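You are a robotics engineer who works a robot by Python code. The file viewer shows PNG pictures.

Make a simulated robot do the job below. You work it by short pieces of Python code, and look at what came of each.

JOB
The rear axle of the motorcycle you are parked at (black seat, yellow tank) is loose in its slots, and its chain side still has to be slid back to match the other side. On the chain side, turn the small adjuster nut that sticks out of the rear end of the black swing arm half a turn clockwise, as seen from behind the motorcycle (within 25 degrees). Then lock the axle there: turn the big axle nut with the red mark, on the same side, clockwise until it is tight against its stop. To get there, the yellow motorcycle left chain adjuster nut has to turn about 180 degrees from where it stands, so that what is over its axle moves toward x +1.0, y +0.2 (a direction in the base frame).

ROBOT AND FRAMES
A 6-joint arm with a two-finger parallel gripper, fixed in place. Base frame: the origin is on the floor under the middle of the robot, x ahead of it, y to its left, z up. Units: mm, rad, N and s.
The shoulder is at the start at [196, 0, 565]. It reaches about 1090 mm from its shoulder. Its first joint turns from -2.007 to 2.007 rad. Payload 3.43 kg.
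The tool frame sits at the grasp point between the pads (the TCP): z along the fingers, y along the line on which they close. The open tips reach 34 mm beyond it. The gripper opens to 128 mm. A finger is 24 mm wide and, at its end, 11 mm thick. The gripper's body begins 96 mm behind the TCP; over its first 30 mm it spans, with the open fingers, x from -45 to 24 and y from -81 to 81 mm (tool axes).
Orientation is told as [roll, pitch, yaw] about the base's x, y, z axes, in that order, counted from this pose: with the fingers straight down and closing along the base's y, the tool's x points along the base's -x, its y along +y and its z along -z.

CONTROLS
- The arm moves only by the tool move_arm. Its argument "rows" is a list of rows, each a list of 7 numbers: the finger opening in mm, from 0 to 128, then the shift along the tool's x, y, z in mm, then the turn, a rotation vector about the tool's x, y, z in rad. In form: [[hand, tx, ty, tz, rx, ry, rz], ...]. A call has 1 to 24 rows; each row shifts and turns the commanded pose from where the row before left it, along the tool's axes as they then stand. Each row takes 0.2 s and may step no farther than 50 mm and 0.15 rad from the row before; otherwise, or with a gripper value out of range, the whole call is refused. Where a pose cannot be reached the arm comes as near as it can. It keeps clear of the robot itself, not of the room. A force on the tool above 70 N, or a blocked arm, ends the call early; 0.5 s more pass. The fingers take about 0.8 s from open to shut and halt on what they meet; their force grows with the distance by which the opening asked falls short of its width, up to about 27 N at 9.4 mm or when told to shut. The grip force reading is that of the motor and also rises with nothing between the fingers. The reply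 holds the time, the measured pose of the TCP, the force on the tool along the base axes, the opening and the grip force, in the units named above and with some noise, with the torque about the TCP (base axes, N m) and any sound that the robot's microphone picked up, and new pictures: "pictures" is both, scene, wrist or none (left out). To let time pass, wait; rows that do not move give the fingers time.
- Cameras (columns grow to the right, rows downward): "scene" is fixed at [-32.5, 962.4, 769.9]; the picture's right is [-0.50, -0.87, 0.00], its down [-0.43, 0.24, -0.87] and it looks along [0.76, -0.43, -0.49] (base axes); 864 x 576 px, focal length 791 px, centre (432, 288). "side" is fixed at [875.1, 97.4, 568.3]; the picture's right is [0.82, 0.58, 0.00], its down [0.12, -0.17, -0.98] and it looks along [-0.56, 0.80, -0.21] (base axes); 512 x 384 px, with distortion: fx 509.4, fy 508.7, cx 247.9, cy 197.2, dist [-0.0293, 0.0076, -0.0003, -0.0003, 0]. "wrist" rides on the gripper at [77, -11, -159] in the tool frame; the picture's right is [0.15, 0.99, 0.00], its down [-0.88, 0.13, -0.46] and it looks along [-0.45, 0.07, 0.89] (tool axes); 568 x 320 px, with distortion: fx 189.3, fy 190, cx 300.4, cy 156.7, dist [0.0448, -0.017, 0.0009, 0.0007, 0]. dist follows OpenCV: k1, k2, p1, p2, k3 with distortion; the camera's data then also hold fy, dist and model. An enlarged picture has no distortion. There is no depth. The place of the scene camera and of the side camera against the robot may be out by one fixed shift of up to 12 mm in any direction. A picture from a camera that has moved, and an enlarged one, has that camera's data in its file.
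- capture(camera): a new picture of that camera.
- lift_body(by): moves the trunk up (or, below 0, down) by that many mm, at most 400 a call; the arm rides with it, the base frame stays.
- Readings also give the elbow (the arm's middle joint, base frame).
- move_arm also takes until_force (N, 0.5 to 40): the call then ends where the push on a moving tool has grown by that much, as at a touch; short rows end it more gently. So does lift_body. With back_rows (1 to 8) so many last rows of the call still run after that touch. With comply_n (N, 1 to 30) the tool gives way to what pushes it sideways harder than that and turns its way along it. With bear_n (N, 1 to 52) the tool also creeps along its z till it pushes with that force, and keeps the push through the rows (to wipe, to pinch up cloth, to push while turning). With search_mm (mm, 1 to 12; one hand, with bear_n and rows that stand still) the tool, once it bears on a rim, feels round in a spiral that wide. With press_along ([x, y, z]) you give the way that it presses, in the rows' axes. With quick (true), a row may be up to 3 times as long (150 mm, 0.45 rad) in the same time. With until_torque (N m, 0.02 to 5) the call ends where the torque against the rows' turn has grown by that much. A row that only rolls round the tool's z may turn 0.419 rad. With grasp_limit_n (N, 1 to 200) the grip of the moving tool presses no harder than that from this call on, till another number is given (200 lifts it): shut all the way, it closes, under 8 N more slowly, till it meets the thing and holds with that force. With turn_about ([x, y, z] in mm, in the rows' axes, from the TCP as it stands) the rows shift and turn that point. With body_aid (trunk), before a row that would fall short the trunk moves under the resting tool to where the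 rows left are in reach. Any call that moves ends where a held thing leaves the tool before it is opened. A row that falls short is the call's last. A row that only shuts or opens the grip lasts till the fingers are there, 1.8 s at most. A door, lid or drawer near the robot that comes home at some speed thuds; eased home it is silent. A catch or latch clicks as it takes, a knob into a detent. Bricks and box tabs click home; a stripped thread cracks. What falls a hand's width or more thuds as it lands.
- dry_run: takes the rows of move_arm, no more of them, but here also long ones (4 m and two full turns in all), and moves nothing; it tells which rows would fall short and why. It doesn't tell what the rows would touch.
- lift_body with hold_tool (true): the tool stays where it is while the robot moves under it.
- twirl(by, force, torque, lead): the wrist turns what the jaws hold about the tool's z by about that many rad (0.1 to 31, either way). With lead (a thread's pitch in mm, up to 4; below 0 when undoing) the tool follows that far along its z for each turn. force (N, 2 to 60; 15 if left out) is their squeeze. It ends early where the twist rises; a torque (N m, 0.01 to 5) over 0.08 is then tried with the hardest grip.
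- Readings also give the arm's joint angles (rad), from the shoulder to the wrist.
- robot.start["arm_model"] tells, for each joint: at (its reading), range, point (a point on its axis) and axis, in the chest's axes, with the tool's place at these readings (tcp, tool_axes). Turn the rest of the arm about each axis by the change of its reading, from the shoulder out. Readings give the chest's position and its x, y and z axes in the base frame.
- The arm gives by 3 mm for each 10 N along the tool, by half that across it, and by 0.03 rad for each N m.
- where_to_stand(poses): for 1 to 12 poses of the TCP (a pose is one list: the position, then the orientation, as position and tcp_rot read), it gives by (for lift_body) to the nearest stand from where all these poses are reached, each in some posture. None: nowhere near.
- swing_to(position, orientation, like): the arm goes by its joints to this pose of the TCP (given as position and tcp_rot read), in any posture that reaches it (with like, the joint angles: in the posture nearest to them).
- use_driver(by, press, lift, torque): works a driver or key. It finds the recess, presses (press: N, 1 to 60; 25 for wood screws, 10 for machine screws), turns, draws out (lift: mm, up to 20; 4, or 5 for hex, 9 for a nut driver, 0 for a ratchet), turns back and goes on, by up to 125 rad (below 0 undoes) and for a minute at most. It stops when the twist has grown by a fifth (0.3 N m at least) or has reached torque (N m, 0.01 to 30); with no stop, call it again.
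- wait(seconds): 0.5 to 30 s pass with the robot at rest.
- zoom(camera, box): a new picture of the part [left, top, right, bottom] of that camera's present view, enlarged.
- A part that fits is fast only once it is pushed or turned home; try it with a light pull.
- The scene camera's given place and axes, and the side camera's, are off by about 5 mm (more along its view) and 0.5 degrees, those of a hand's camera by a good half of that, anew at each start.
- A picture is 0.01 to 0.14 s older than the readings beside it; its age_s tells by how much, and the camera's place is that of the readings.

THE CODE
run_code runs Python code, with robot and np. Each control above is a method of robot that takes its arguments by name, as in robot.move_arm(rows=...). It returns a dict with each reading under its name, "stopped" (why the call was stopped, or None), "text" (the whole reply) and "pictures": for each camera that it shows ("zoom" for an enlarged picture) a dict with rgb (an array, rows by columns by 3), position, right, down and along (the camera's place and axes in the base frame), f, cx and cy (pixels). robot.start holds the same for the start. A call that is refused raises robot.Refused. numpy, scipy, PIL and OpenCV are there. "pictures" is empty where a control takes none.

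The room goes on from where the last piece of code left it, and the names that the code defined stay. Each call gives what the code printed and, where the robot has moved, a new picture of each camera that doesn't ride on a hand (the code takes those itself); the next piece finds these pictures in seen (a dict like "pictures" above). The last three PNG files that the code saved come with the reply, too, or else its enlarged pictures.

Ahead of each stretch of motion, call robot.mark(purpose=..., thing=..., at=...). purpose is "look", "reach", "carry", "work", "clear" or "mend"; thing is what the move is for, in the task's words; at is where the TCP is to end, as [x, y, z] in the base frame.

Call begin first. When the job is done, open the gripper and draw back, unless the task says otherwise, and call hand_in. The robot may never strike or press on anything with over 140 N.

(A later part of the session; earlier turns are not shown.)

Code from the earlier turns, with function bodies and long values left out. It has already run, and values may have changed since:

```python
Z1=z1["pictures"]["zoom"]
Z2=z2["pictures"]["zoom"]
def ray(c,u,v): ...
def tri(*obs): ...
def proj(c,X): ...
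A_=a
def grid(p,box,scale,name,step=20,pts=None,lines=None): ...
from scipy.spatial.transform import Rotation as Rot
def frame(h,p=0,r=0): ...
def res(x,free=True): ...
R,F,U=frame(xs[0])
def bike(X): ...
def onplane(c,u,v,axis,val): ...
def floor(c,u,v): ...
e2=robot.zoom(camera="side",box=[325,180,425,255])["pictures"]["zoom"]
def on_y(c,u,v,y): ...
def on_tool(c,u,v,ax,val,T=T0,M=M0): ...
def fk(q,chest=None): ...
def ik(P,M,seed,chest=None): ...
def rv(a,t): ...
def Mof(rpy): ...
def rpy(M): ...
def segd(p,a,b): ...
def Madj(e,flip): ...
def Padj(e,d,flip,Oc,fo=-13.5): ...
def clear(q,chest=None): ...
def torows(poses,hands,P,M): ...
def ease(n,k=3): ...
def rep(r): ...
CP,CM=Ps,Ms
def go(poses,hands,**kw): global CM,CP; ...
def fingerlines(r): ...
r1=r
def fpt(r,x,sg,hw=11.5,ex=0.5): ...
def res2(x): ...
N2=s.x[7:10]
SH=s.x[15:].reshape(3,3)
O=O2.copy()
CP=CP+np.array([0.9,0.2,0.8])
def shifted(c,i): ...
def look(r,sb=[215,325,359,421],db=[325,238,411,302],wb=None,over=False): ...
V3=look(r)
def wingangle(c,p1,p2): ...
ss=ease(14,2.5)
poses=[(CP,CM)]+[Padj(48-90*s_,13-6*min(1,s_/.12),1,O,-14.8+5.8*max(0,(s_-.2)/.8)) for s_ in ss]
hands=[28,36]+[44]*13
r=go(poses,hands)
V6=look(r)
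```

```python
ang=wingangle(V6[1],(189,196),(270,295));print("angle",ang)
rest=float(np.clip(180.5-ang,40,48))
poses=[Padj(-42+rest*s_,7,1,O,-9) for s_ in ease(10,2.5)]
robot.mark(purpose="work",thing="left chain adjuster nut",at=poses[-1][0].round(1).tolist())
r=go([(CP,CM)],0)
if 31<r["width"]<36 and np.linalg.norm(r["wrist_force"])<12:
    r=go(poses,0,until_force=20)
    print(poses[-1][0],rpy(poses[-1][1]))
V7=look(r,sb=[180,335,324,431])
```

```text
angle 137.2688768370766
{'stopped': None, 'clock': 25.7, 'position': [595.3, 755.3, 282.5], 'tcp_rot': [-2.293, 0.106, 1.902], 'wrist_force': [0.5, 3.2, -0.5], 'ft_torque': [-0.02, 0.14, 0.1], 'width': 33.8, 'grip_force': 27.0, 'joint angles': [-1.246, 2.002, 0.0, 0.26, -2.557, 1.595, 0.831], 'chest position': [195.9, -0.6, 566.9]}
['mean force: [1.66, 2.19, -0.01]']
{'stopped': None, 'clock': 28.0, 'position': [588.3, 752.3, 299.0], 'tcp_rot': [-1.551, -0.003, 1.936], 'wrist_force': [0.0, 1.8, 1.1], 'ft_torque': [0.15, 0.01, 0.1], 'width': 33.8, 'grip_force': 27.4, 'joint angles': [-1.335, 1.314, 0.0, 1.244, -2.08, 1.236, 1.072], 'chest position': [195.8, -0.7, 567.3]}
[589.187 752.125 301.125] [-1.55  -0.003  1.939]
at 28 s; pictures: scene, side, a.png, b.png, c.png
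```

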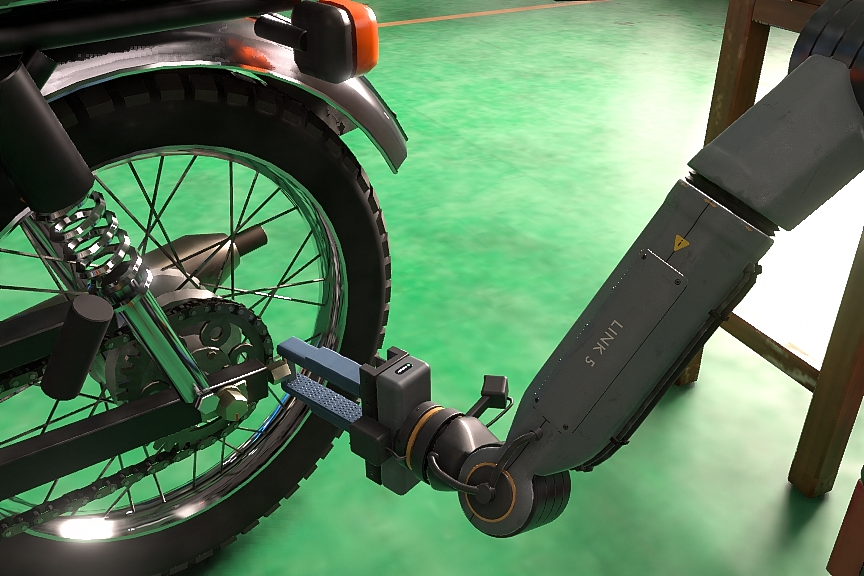

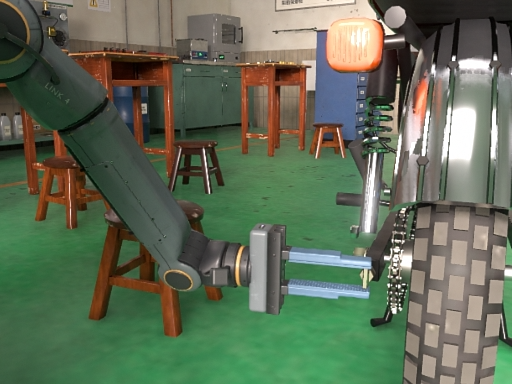

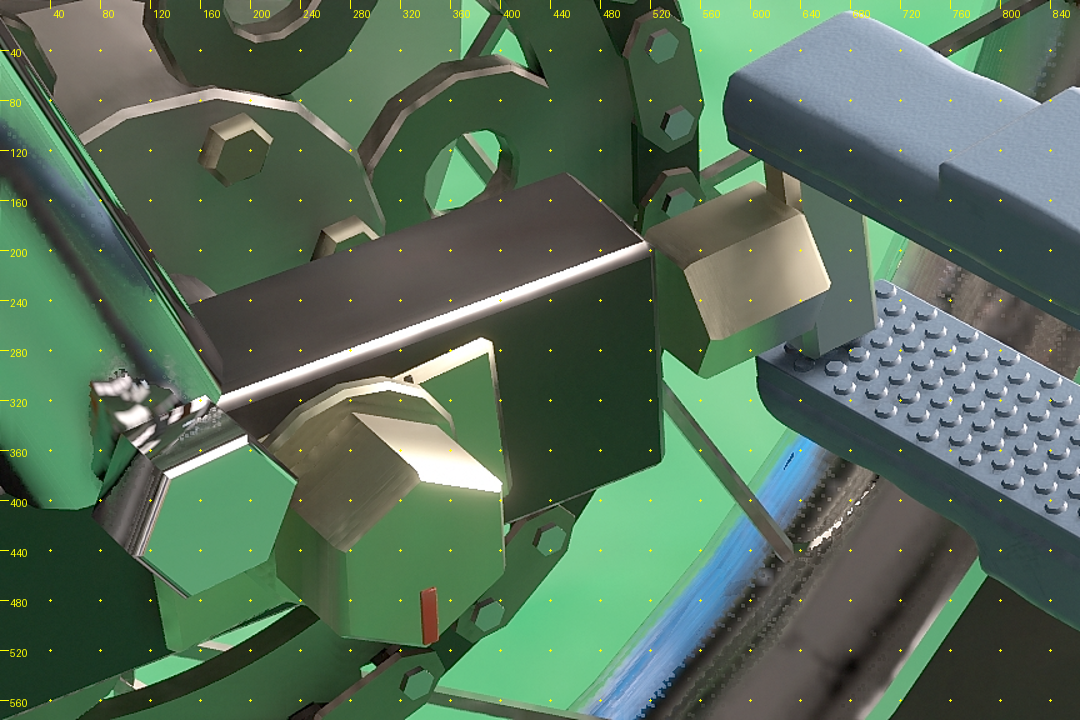

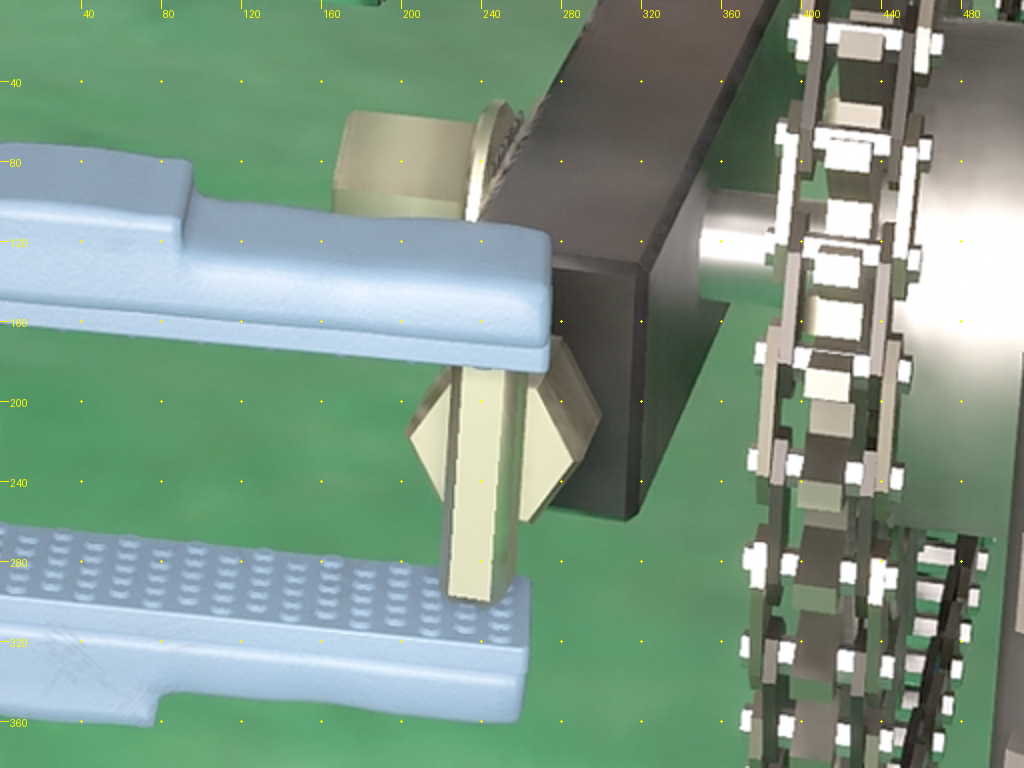

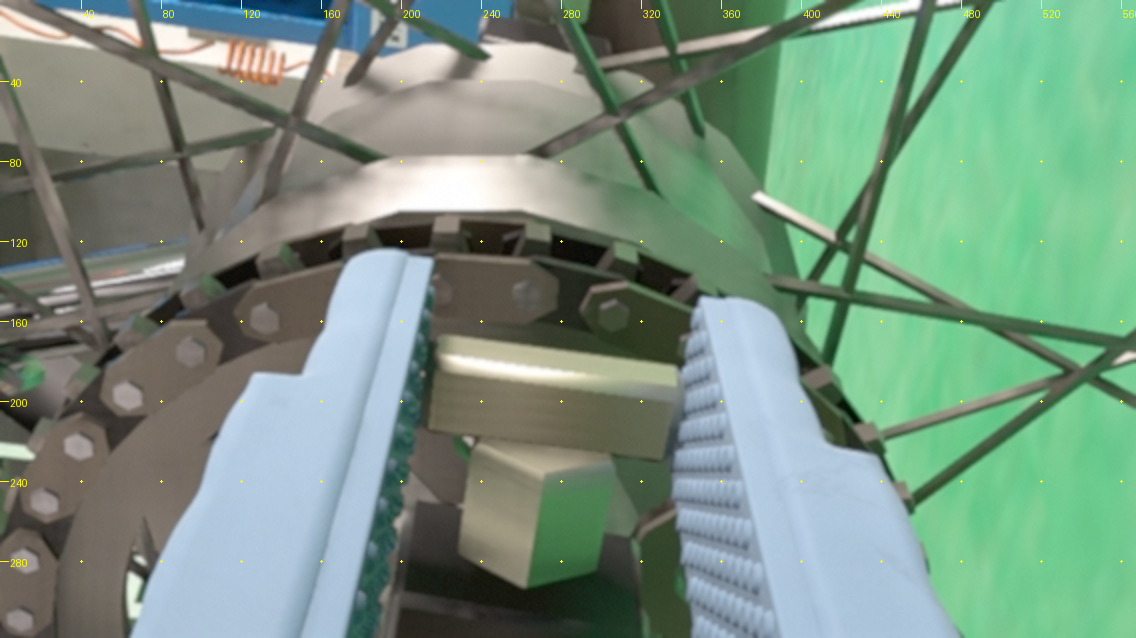

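```python
print("adjuster",180+wingangle(V7[1],(223.5,297),(229.5,184)))
Z1s=shifted(Z1,0);e2s=shifted(e2,1)
N=N2-0.7*F
rel=lambda X:bike(X)-bike(N)
for o in (((237,386),(128,270)),((197,355),(132,238)),((214,447),(129,293))):
    X,e=tri((Z1s,*o[0]),(e2s,*o[1]));print(rel(X),e)
Rs=bike(X)[0]
for uv in [(136,383),(197,355),(237,386),(214,447),(152,477),(113,445)]:
    v=onplane(Z1s,*uv,0,Rs)-bike(N);print(v,np.hypot(v[1],v[2]))
for Fp in (18,22,26): print("tube",Fp,[ (onplane(e2s,*uv,1,bike(N)[1]+Fp)-bike(N)).round(1) for uv in ((173,263),(217,269),(262,273))])
A_s=shifted(A_,0)
for uv in ((375,446),(388,440),(420,416),(300,222),(243,262)): print("tube scene",(onplane(A_s,*uv,0,bike(N)[0]+12)-bike(N)).round(1))
# grip orientations: tool y along a flat's normal
qc=np.array(r["joint angles"]);CH=np.array(r["chest position"])
def Mnut(phi):
    b=0.091;y=np.cos(b)*F+np.sin(b)*U
    return np.array([np.cross(y,R),y,R]).T@rv([0,0,1],phi)
q=qc
for k in (1,0,-1,-2):
    q,er=ik(N-21*R,Mnut(k*np.pi/3),q);print(k,q,er,"y in F,U",Mnut(k*np.pi/3)[:,1]@F,Mnut(k*np.pi/3)[:,1]@U)
```

```text
adjuster 180.09365107726643
[-12.536  20.062  29.566] [0.10432913538162537, 0.10432913538169705]
[-13.026  25.691  38.613] [0.15932132177113856, 0.1593213217711305]
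[-12.65   24.981  20.629] [0.3959035616893038, 0.39590356168908]
[-12.65   35.212  38.028] 51.82630180721978
[-12.65   25.437  38.131] 45.836572056069045
[-12.65   20.176  29.781] 35.97213583644835
[-12.65   25.226  21.106] 32.89096591216363
[-12.65   35.324  20.878] 41.032236255561216
[-12.65   40.224  29.358] 49.79842686166763
tube 18 [array([ 2.1, 18. , 34.1]), array([16.1, 18. , 33.7]), array([30.1, 18. , 34. ])]
tube 22 [array([ 1.4, 22. , 32.9]), array([15.4, 22. , 32.5]), array([29.5, 22. , 32.8])]
tube 26 [array([ 0.6, 26. , 31.8]), array([14.7, 26. , 31.4]), array([28.9, 26. , 31.7])]
tube scene [12.  39.7 21.6]
tube scene [12.  33.4 21.7]
tube scene [12.  16.7 26.8]
tube scene [ 12.   52.8 142.2]
tube scene [ 12.   78.3 133.5]
1 [-1.442  1.861  0.     0.035 -1.655  1.27   3.002] 18.717423454710286 y in F,U 0.41923159008450545 0.9078793278157722
0 [-1.439  1.601  0.     0.583 -1.774  1.292  2.303] 7.44327209357778e-13 y in F,U 0.9958623565014514 0.0908744568257601
-1 [-1.439  1.601  0.     0.583 -1.774  1.292  1.256] 4.5170346691323153e-13 y in F,U 0.5766307664169463 -0.817004870990012
-2 [-1.439  1.601  0.     0.583 -1.774  1.292  0.209] 2.959554970934157e-13 y in F,U -0.41923159008450495 -0.9078793278157723
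at 28 s; pictures: none, as the robot has not moved
```

```python
PH0=-4*np.pi/3
Mn0=Mnut(PH0);Pn_pre=N-(34+18)*R
P0,Mc=CP.copy(),CM.copy()
dr=Rot.from_matrix(Mc.T@Mn0).as_rotvec();print(dr)
tip0=P0+34*Mc[:,2];tip3=N-18*R
c1=tip0-75*Mc[:,2];c2=tip3-35*R
sp=ease(23,2);sr=np.r_[0,0,0,ease(20,2.2)]
poses=[(P0,Mc)];q=qc
for a,b in zip(sp,sr):
    t=(1-a)**3*tip0+3*a*(1-a)**2*c1+3*a*a*(1-a)*c2+a**3*tip3
    m=Mc@Rot.from_rotvec(dr*b).as_matrix();poses.append((t-34*m[:,2],m));q,er=ik(*poses[-1],q)
    print(bike(t).round(),round(b,2),q[[3,6]],round(er,1))
hands=[43]*10+[33]*14
d=robot.dry_run(rows=torows(poses,hands,CP,CM))["text"];print(d)
if d.startswith("every row") and dr[2]<0:
    robot.mark(purpose="reach",thing="axle nut with the red mark",at=Pn_pre.round(1).tolist())
    r=go(poses,hands);print(Pn_pre,rpy(Mn0))
    V8=look(r,sb=[180,350,324,446],db=[315,225,401,289]);r8=r
```

```text
[-0.19   0.09  -2.522]
[ 3. -8. -0.] 0.0 [1.257 1.079] 0.0
[-5. -9.  0.] 0.0 [1.275 1.086] 0.0
[-14.  -8.   0.] 0.0 [1.289 1.09 ] 0.0
[-23.  -7.   1.] 0.02 [1.298 1.045] 0.0
[-30.  -4.   1.] 0.06 [1.3  0.93] 0.0
[-37.  -1.   1.] 0.12 [1.294 0.777] 0.0
[-44.   3.   2.] 0.17 [1.283 0.622] 0.0
[-49.   8.   2.] 0.23 [1.265 0.463] 0.0
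[-54.  14.   2.] 0.28 [1.242 0.302] 0.0
[-58.  19.   3.] 0.34 [1.213 0.138] 0.0
[-61.  25.   3.] 0.39 [ 1.18  -0.026] 0.0
[-64.  31.   3.] 0.44 [ 1.143 -0.193] 0.0
[-66.  37.   4.] 0.5 [ 1.102 -0.36 ] 0.0
[-67.  43.   4.] 0.56 [ 1.057 -0.527] 0.0
[-68.  49.   4.] 0.61 [ 1.011 -0.694] 0.0
[-68.  54.   4.] 0.66 [ 0.962 -0.861] 0.0
[-67.  59.   5.] 0.72 [ 0.912 -1.027] 0.0
[-65.  64.   5.] 0.78 [ 0.861 -1.192] 0.0
[-63.  67.   5.] 0.83 [ 0.812 -1.354] 0.0
[-60.  70.   5.] 0.88 [ 0.766 -1.514] 0.0
[-56.  72.   5.] 0.94 [ 0.724 -1.671] 0.0
[-52.  73.   5.] 0.98 [ 0.695 -1.789] 0.0
[-51.  73.   5.] 1.0 [ 0.685 -1.836] 0.0
every row is in reach
{'stopped': None, 'clock': 33.7, 'position': [513.6, 825.0, 306.8], 'tcp_rot': [1.569, 0.612, -1.363], 'wrist_force': [0.1, 0.2, 0.2], 'ft_torque': [0.01, 0.01, 0.02], 'width': 32.9, 'grip_force': 0.0, 'joint angles': [-1.477, 1.557, 0.0, 0.679, -1.759, 1.333, -1.843], 'chest position': [195.8, -0.7, 567.3]}
[514.418 824.284 305.677] [ 1.571  0.615 -1.359]
at 34 s; pictures: scene, side, a.png, b.png, c.png
```

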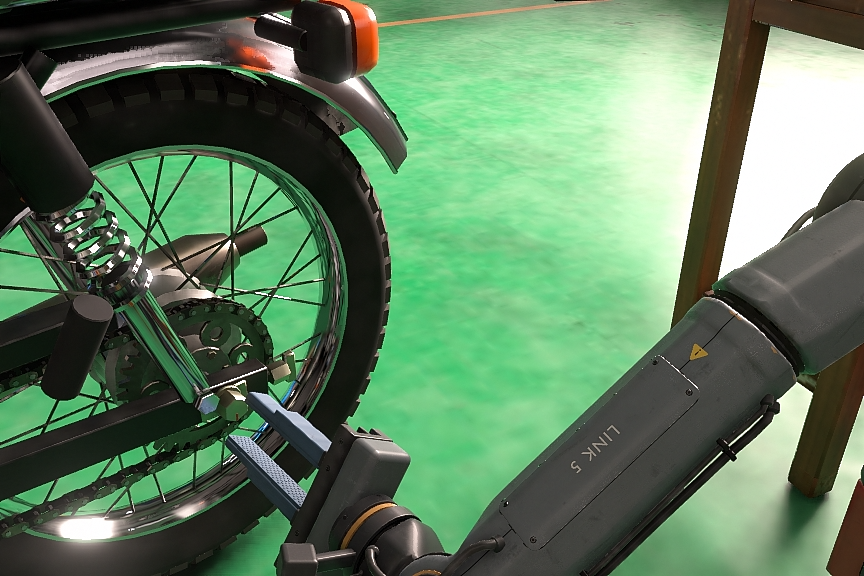

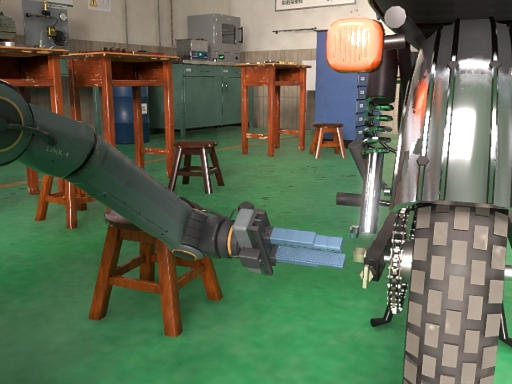

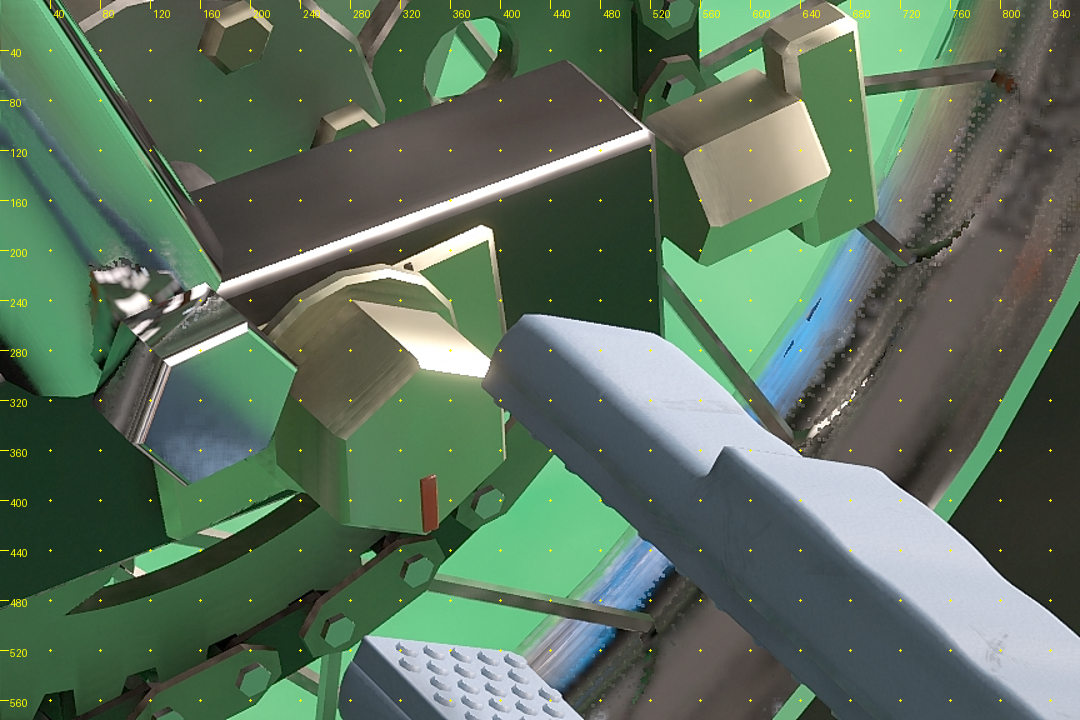

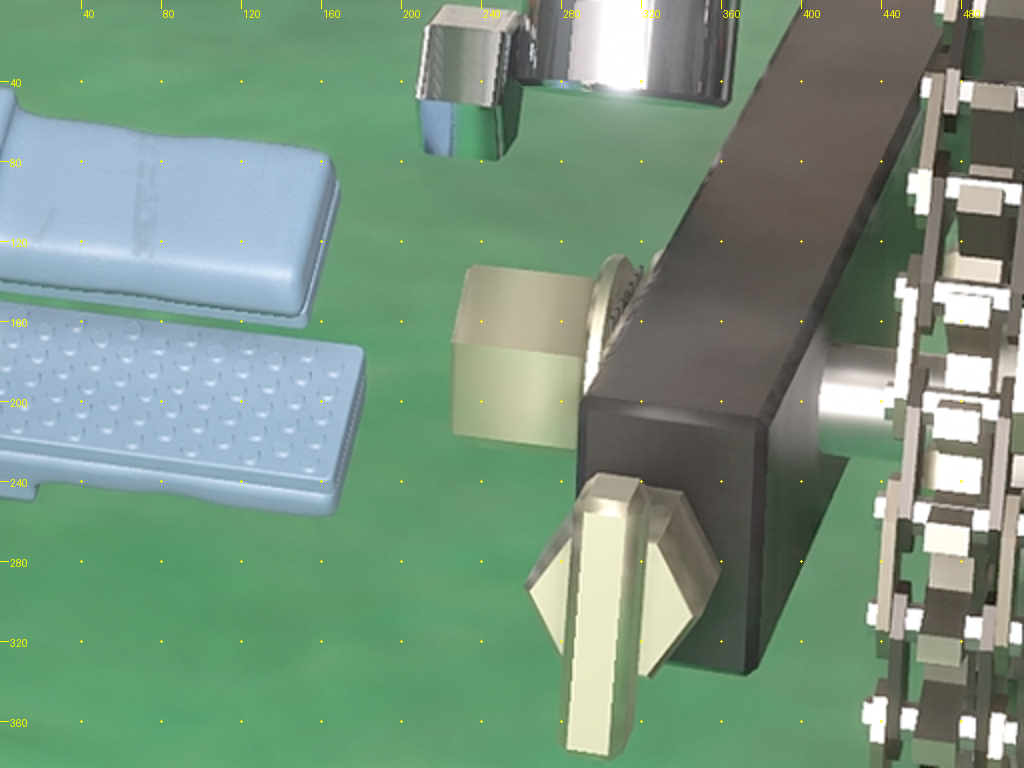

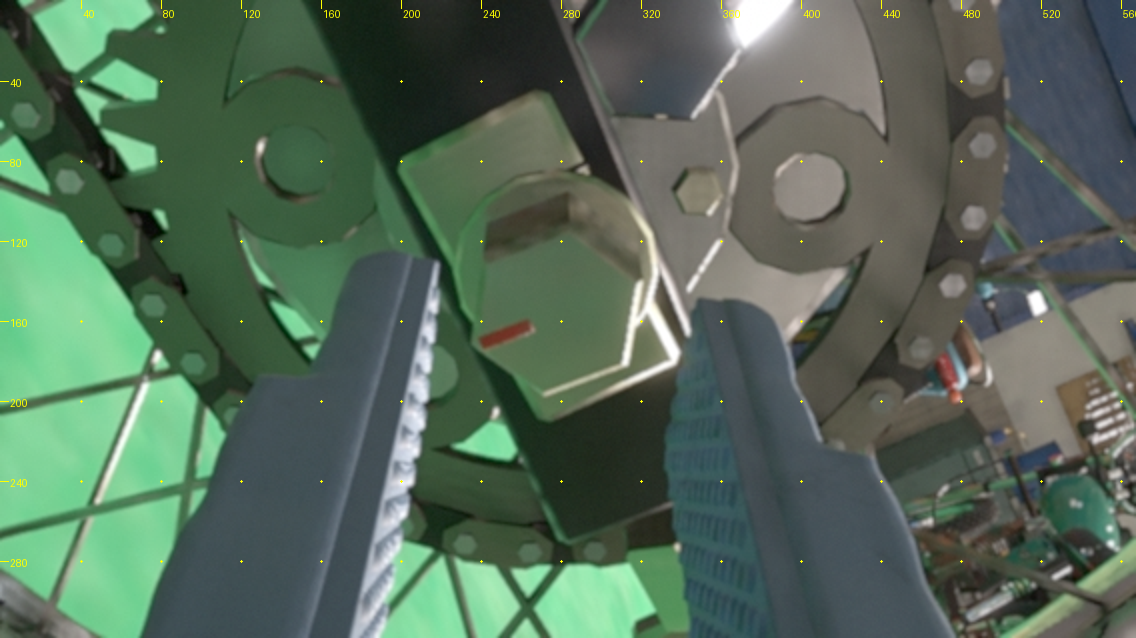

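```python
Wz=dict(V8[2]);Wz['position']=Wz['position']+SH[2]-Mof(r8["tcp_rot"])@Mof(r1["tcp_rot"]).T@SH[2]
print("nut by wrist",np.mean([onplane(Wz,*uv,0,bike(N)[0])-bike(N) for uv in [(241,127),(284,112),(320,139),(314,183),(271,198),(235,171)]],axis=0))
for xx in (1,-1):
    for sg in (1,-1):
        X=fpt(r8,xx,sg,11.36,.3);print(xx,sg,proj(V8[0],X),proj(V8[1],X),proj(Wz,X))
print("tcp rel",rel(r8["position"]))
```

```text
nut by wrist [-0.    -0.114 -0.649]
1 1 [382.253 305.805] [169.739  92.946] [350.491 143.528]
1 -1 [290.689 504.085] [181.218 167.762] [224.04  125.648]
-1 1 [499.283 324.145] [152.019 158.308] [335.166 220.747]
-1 -1 [409.495 517.711] [164.182 232.556] [214.774 204.572]
tcp rel [-52.65    0.872   1.123]
at 34 s; pictures: none, as the robot has not moved
```

```python
Pn=N-20*R-0.4*U-0.3*F
robot.mark(purpose="reach",thing="axle nut with the red mark",at=Pn.round(1).tolist())
P0=CP.copy()
r=go([(P0+(Pn-P0)*s_,Mn0) for s_ in (0.22,0.5,0.75,0.92,1.0)]+[(Pn,Mn0)],[33]*5+[0])
r9=r
def rollof(r): return r["joint angles"][6]-r9["joint angles"][6]
if 19<r["width"]<24 and np.linalg.norm(r["wrist_force"])<12:
    robot.mark(purpose="work",thing="axle nut with the red mark",at=Pn.round(1).tolist())
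    r=robot.move_arm(rows=[[0,0,0,0,0,0,0.06]]+[[0,0,0,0,0,0,0.12]]*23,until_torque=0.4);rep(r)
    print("rolled",np.degrees(rollof(r)),"torque",np.array(r["ft_torque"])@R)
V9=look(r,sb=[180,350,324,446],db=[315,225,401,289])
```

```text
{'stopped': None, 'clock': 36.1, 'position': [543.7, 831.7, 304.7], 'tcp_rot': [1.566, 0.614, -1.364], 'wrist_force': [-1.2, 1.8, -0.5], 'ft_torque': [0.0, 0.04, 0.08], 'width': 23.2, 'grip_force': 27.3, 'joint angles': [-1.438, 1.599, 0.0, 0.586, -1.77, 1.29, -1.887], 'chest position': [195.8, -0.6, 567.2]}
{'stopped': 'stopped in row 15: the torque grew by the amount asked; the commanded pose is now the measured one', 'clock': 40.3, 'position': [543.7, 831.6, 305.0], 'tcp_rot': [-1.573, 1.019, 1.794], 'wrist_force': [-1.1, -0.3, -0.2], 'ft_torque': [-0.07, -0.19, 0.08], 'width': 23.5, 'grip_force': 26.6, 'joint angles': [-1.436, 1.588, 0.0, 0.613, -1.787, 1.286, -0.36], 'chest position': [195.8, -0.7, 567.3]}
['stopped in row 15: the torque grew by the amount asked; the commanded pose is now the measured one']
rolled 87.49065531647672 torque -0.10830242686739829
at 40 s; pictures: scene, side, a.png, b.png, c.png
```

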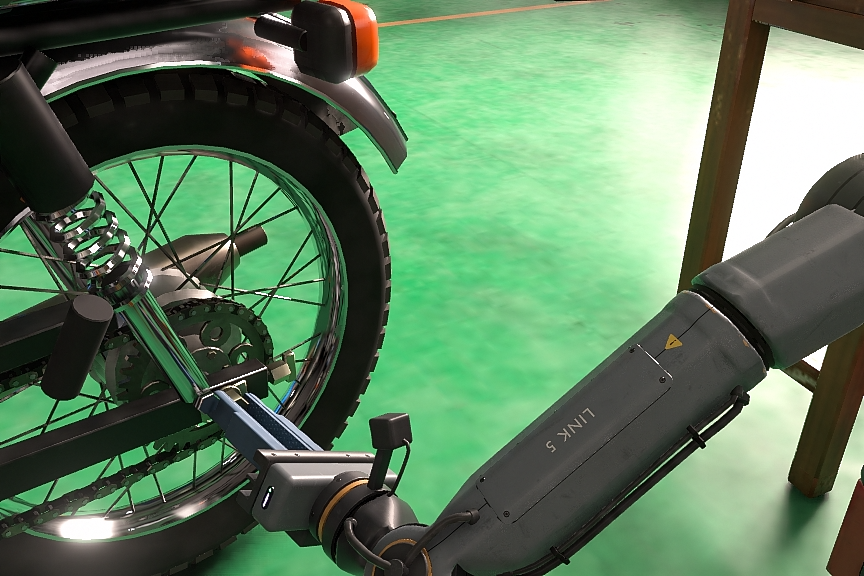

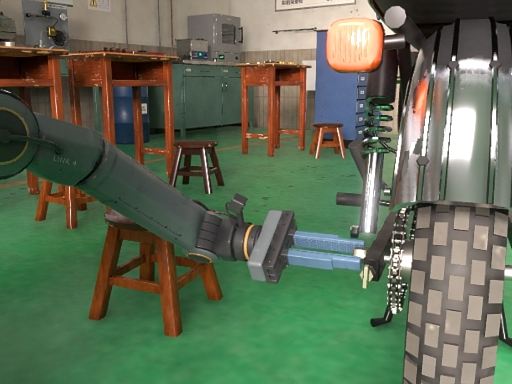

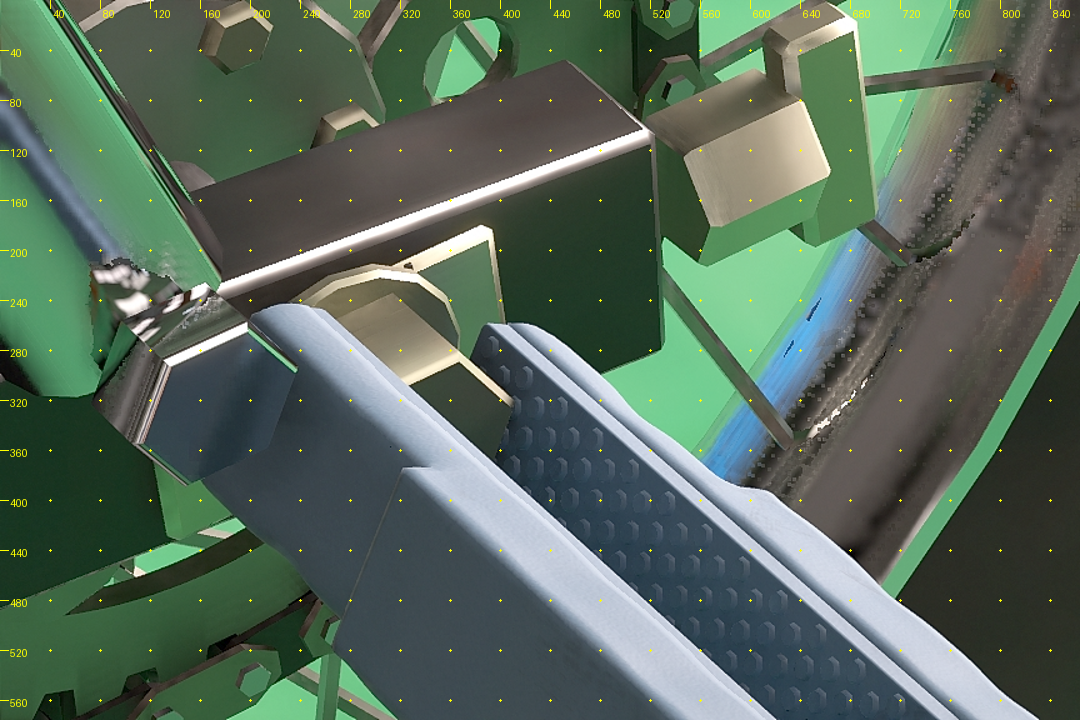

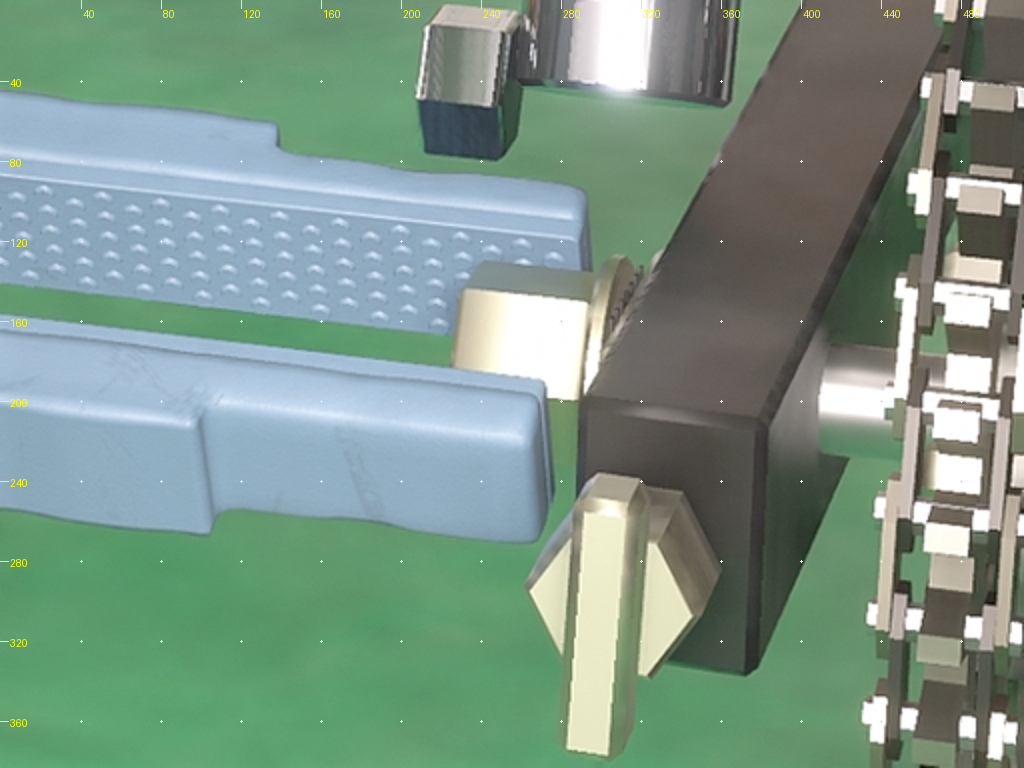

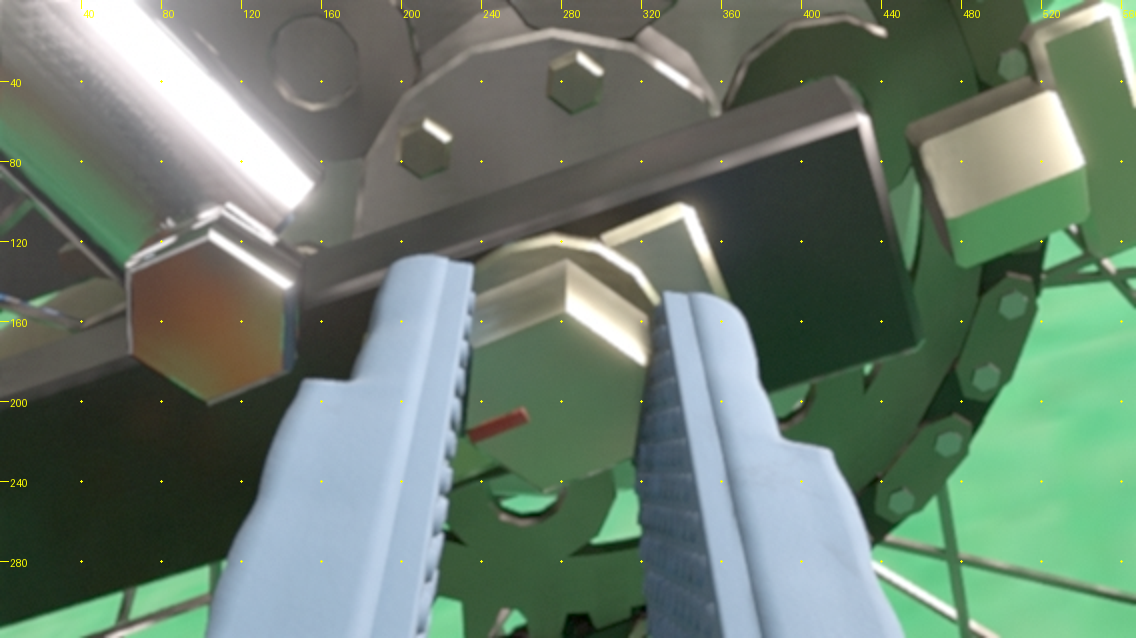

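```python
import cv2
before=V9
r=robot.move_arm(rows=[[0,0,0,0,0,0,0.025]]*6,until_torque=0.7);rep(r)
print("rolled",np.degrees(rollof(r)),"torque",np.array(r["ft_torque"])@R)
V10=look(r,sb=[180,350,324,446],db=[315,225,401,289])
for uv in ((367,286),(410,321)):
    v=onplane(V9[0],*uv,0,bike(N)[0])-bike(N);print(v,np.degrees(np.arctan2(v[2],v[1])))
```

```text
{'stopped': None, 'clock': 42.6, 'position': [543.7, 831.7, 304.8], 'tcp_rot': [-1.564, 0.876, 1.803], 'wrist_force': [-1.6, 0.0, 0.7], 'ft_torque': [-0.5, -0.12, 0.19], 'width': 25.1, 'grip_force': 26.9, 'joint angles': [-1.436, 1.58, 0.0, 0.625, -1.787, 1.279, -0.209], 'chest position': [195.8, -0.6, 567.2]}
rolled 96.14231802295214 torque -0.5140480394401221
[-0.    -6.277 10.921] 119.89141857413657
[ -0.    -12.529   0.909] 175.85154375588084
at 43 s; pictures: scene, side, a.png, b.png, c.png
```

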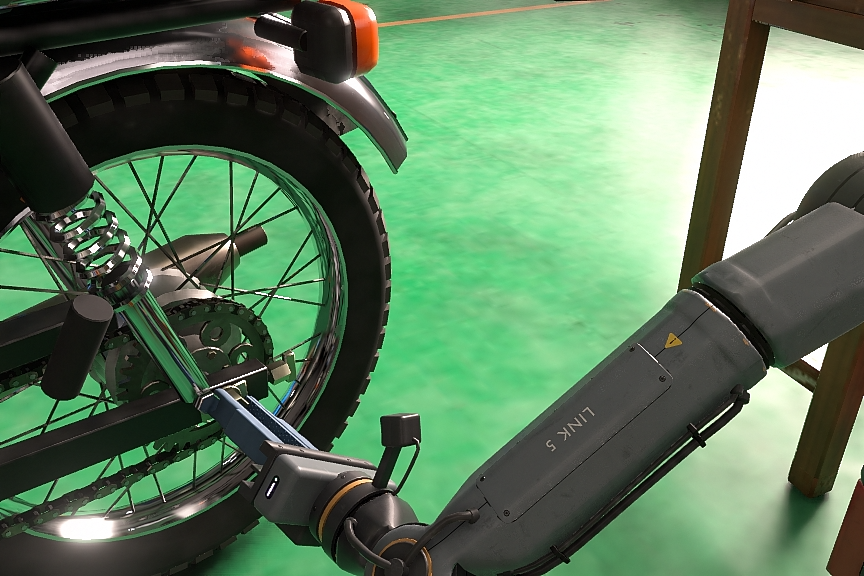

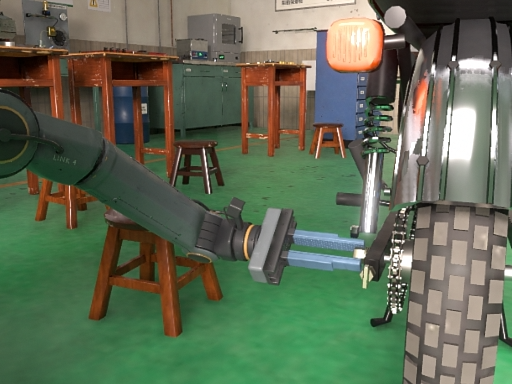

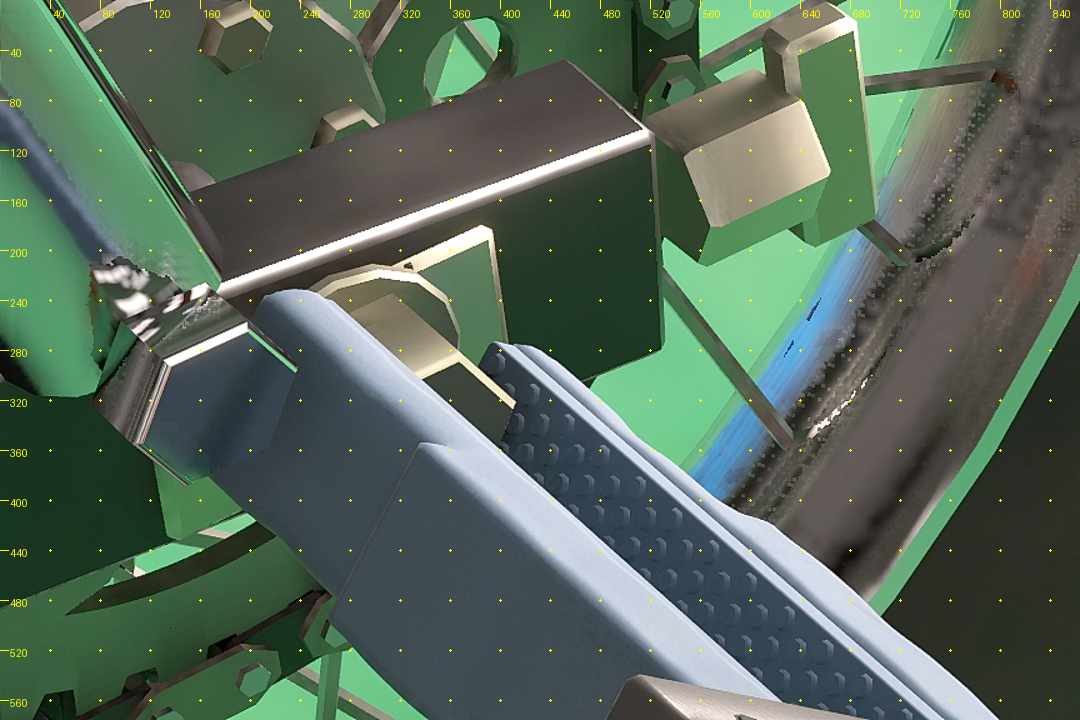

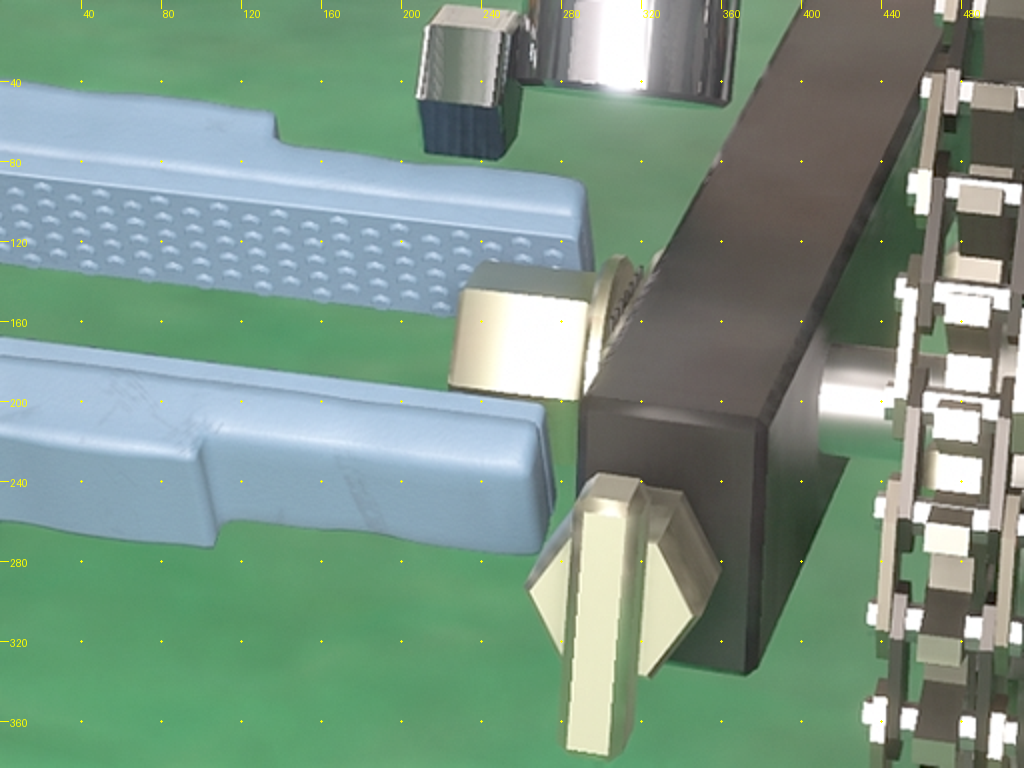

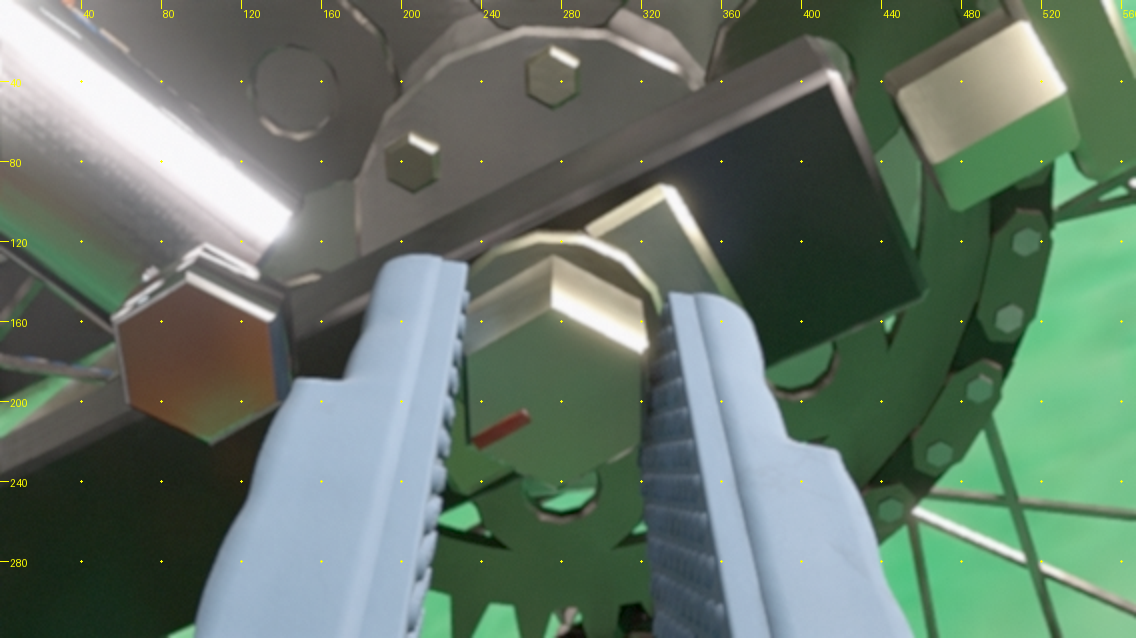

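```python
robot.mark(purpose="clear",thing="axle nut with the red mark",at=(Pn-130*R).round(1).tolist())
r=robot.move_arm(rows=[[31,0,0,0,0,0,0]]+[[h,0,0,-d,0,0,0] for h,d in ((31,6),(31,14),(31,22),(31,26),(45,26),(60,22),(60,14))]);rep(r)
V11=look(r,sb=[180,335,324,431],db=[325,235,411,299],wb=[250,60,392,140])
```

```text
{'stopped': None, 'clock': 45.0, 'position': [417.0, 802.5, 306.2], 'tcp_rot': [-1.568, 0.863, 1.792], 'wrist_force': [-0.1, 0.6, -0.2], 'ft_torque': [-0.02, -0.01, -0.03], 'width': 59.9, 'grip_force': 0.0, 'joint angles': [-1.602, 1.457, 0.0, 0.897, -1.705, 1.435, -0.068], 'chest position': [195.8, -0.7, 567.2]}
at 45 s; pictures: scene, side, a.png, b.png, c.png
```

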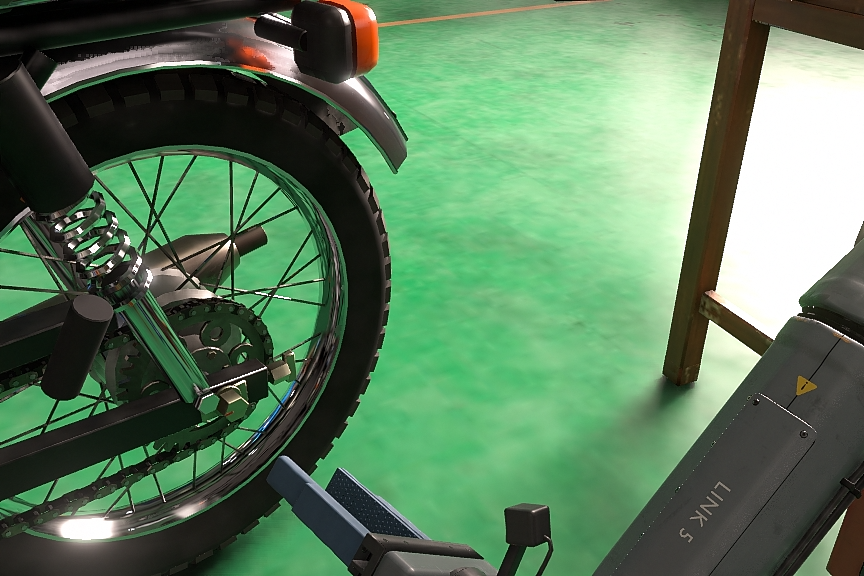

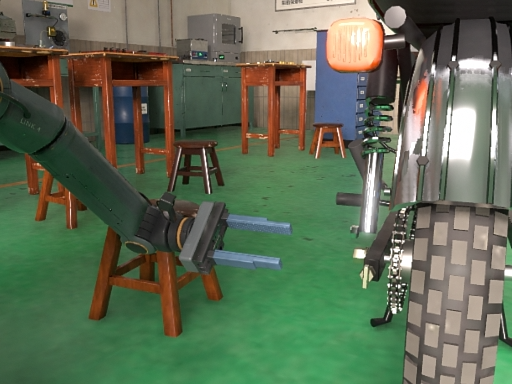

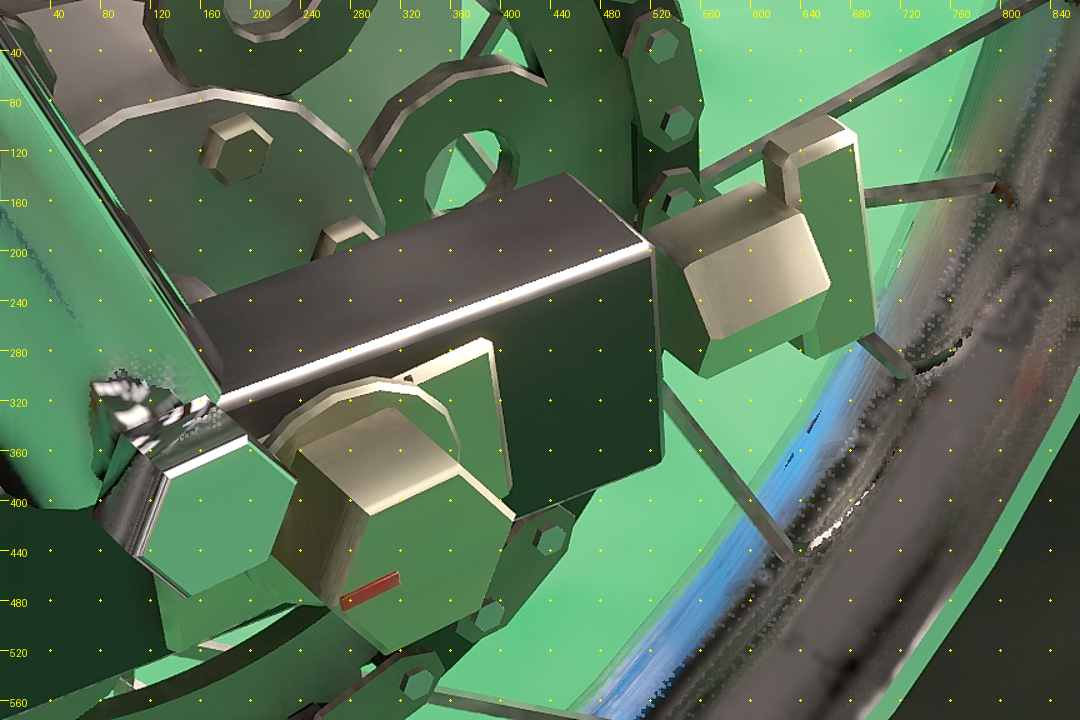

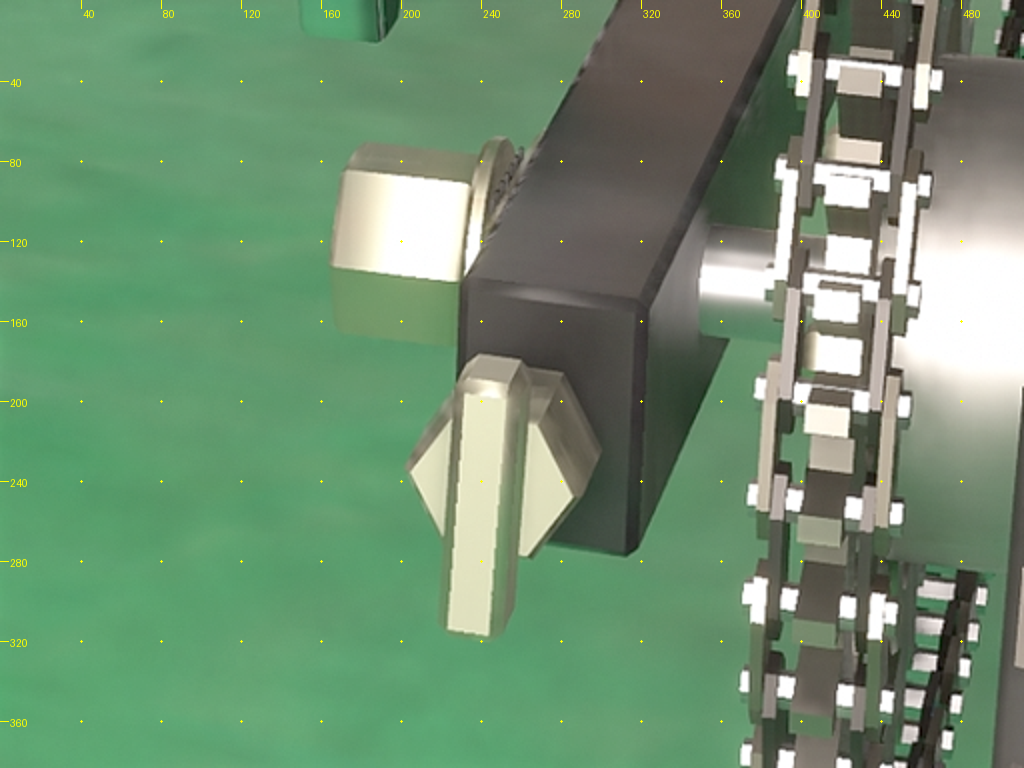

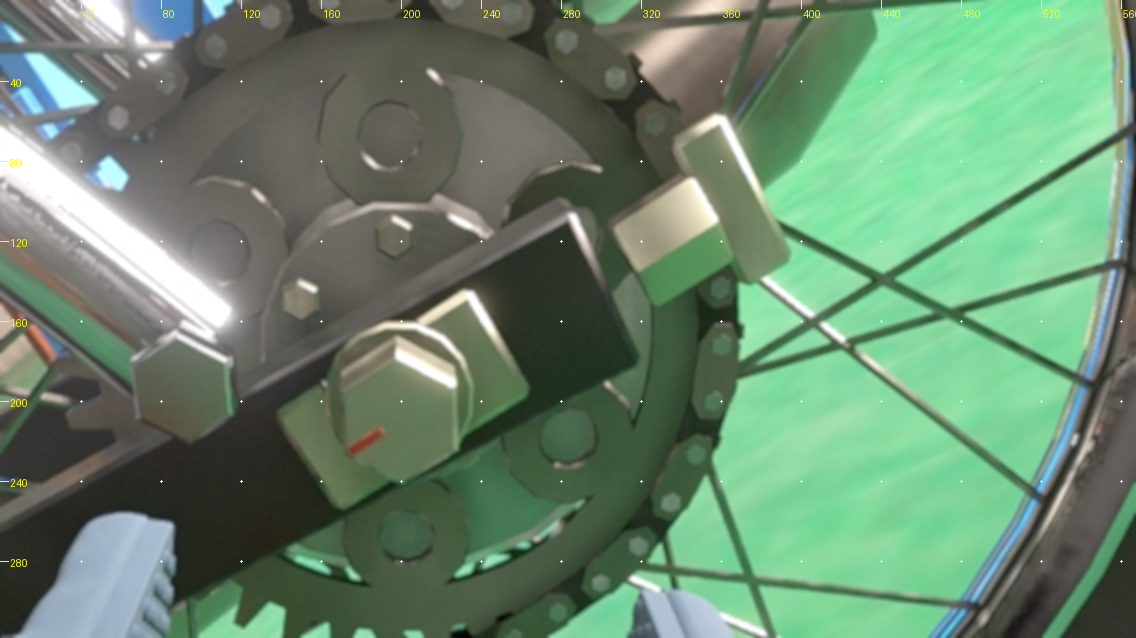

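Request:
hand_in()

```text
Handed in.
```

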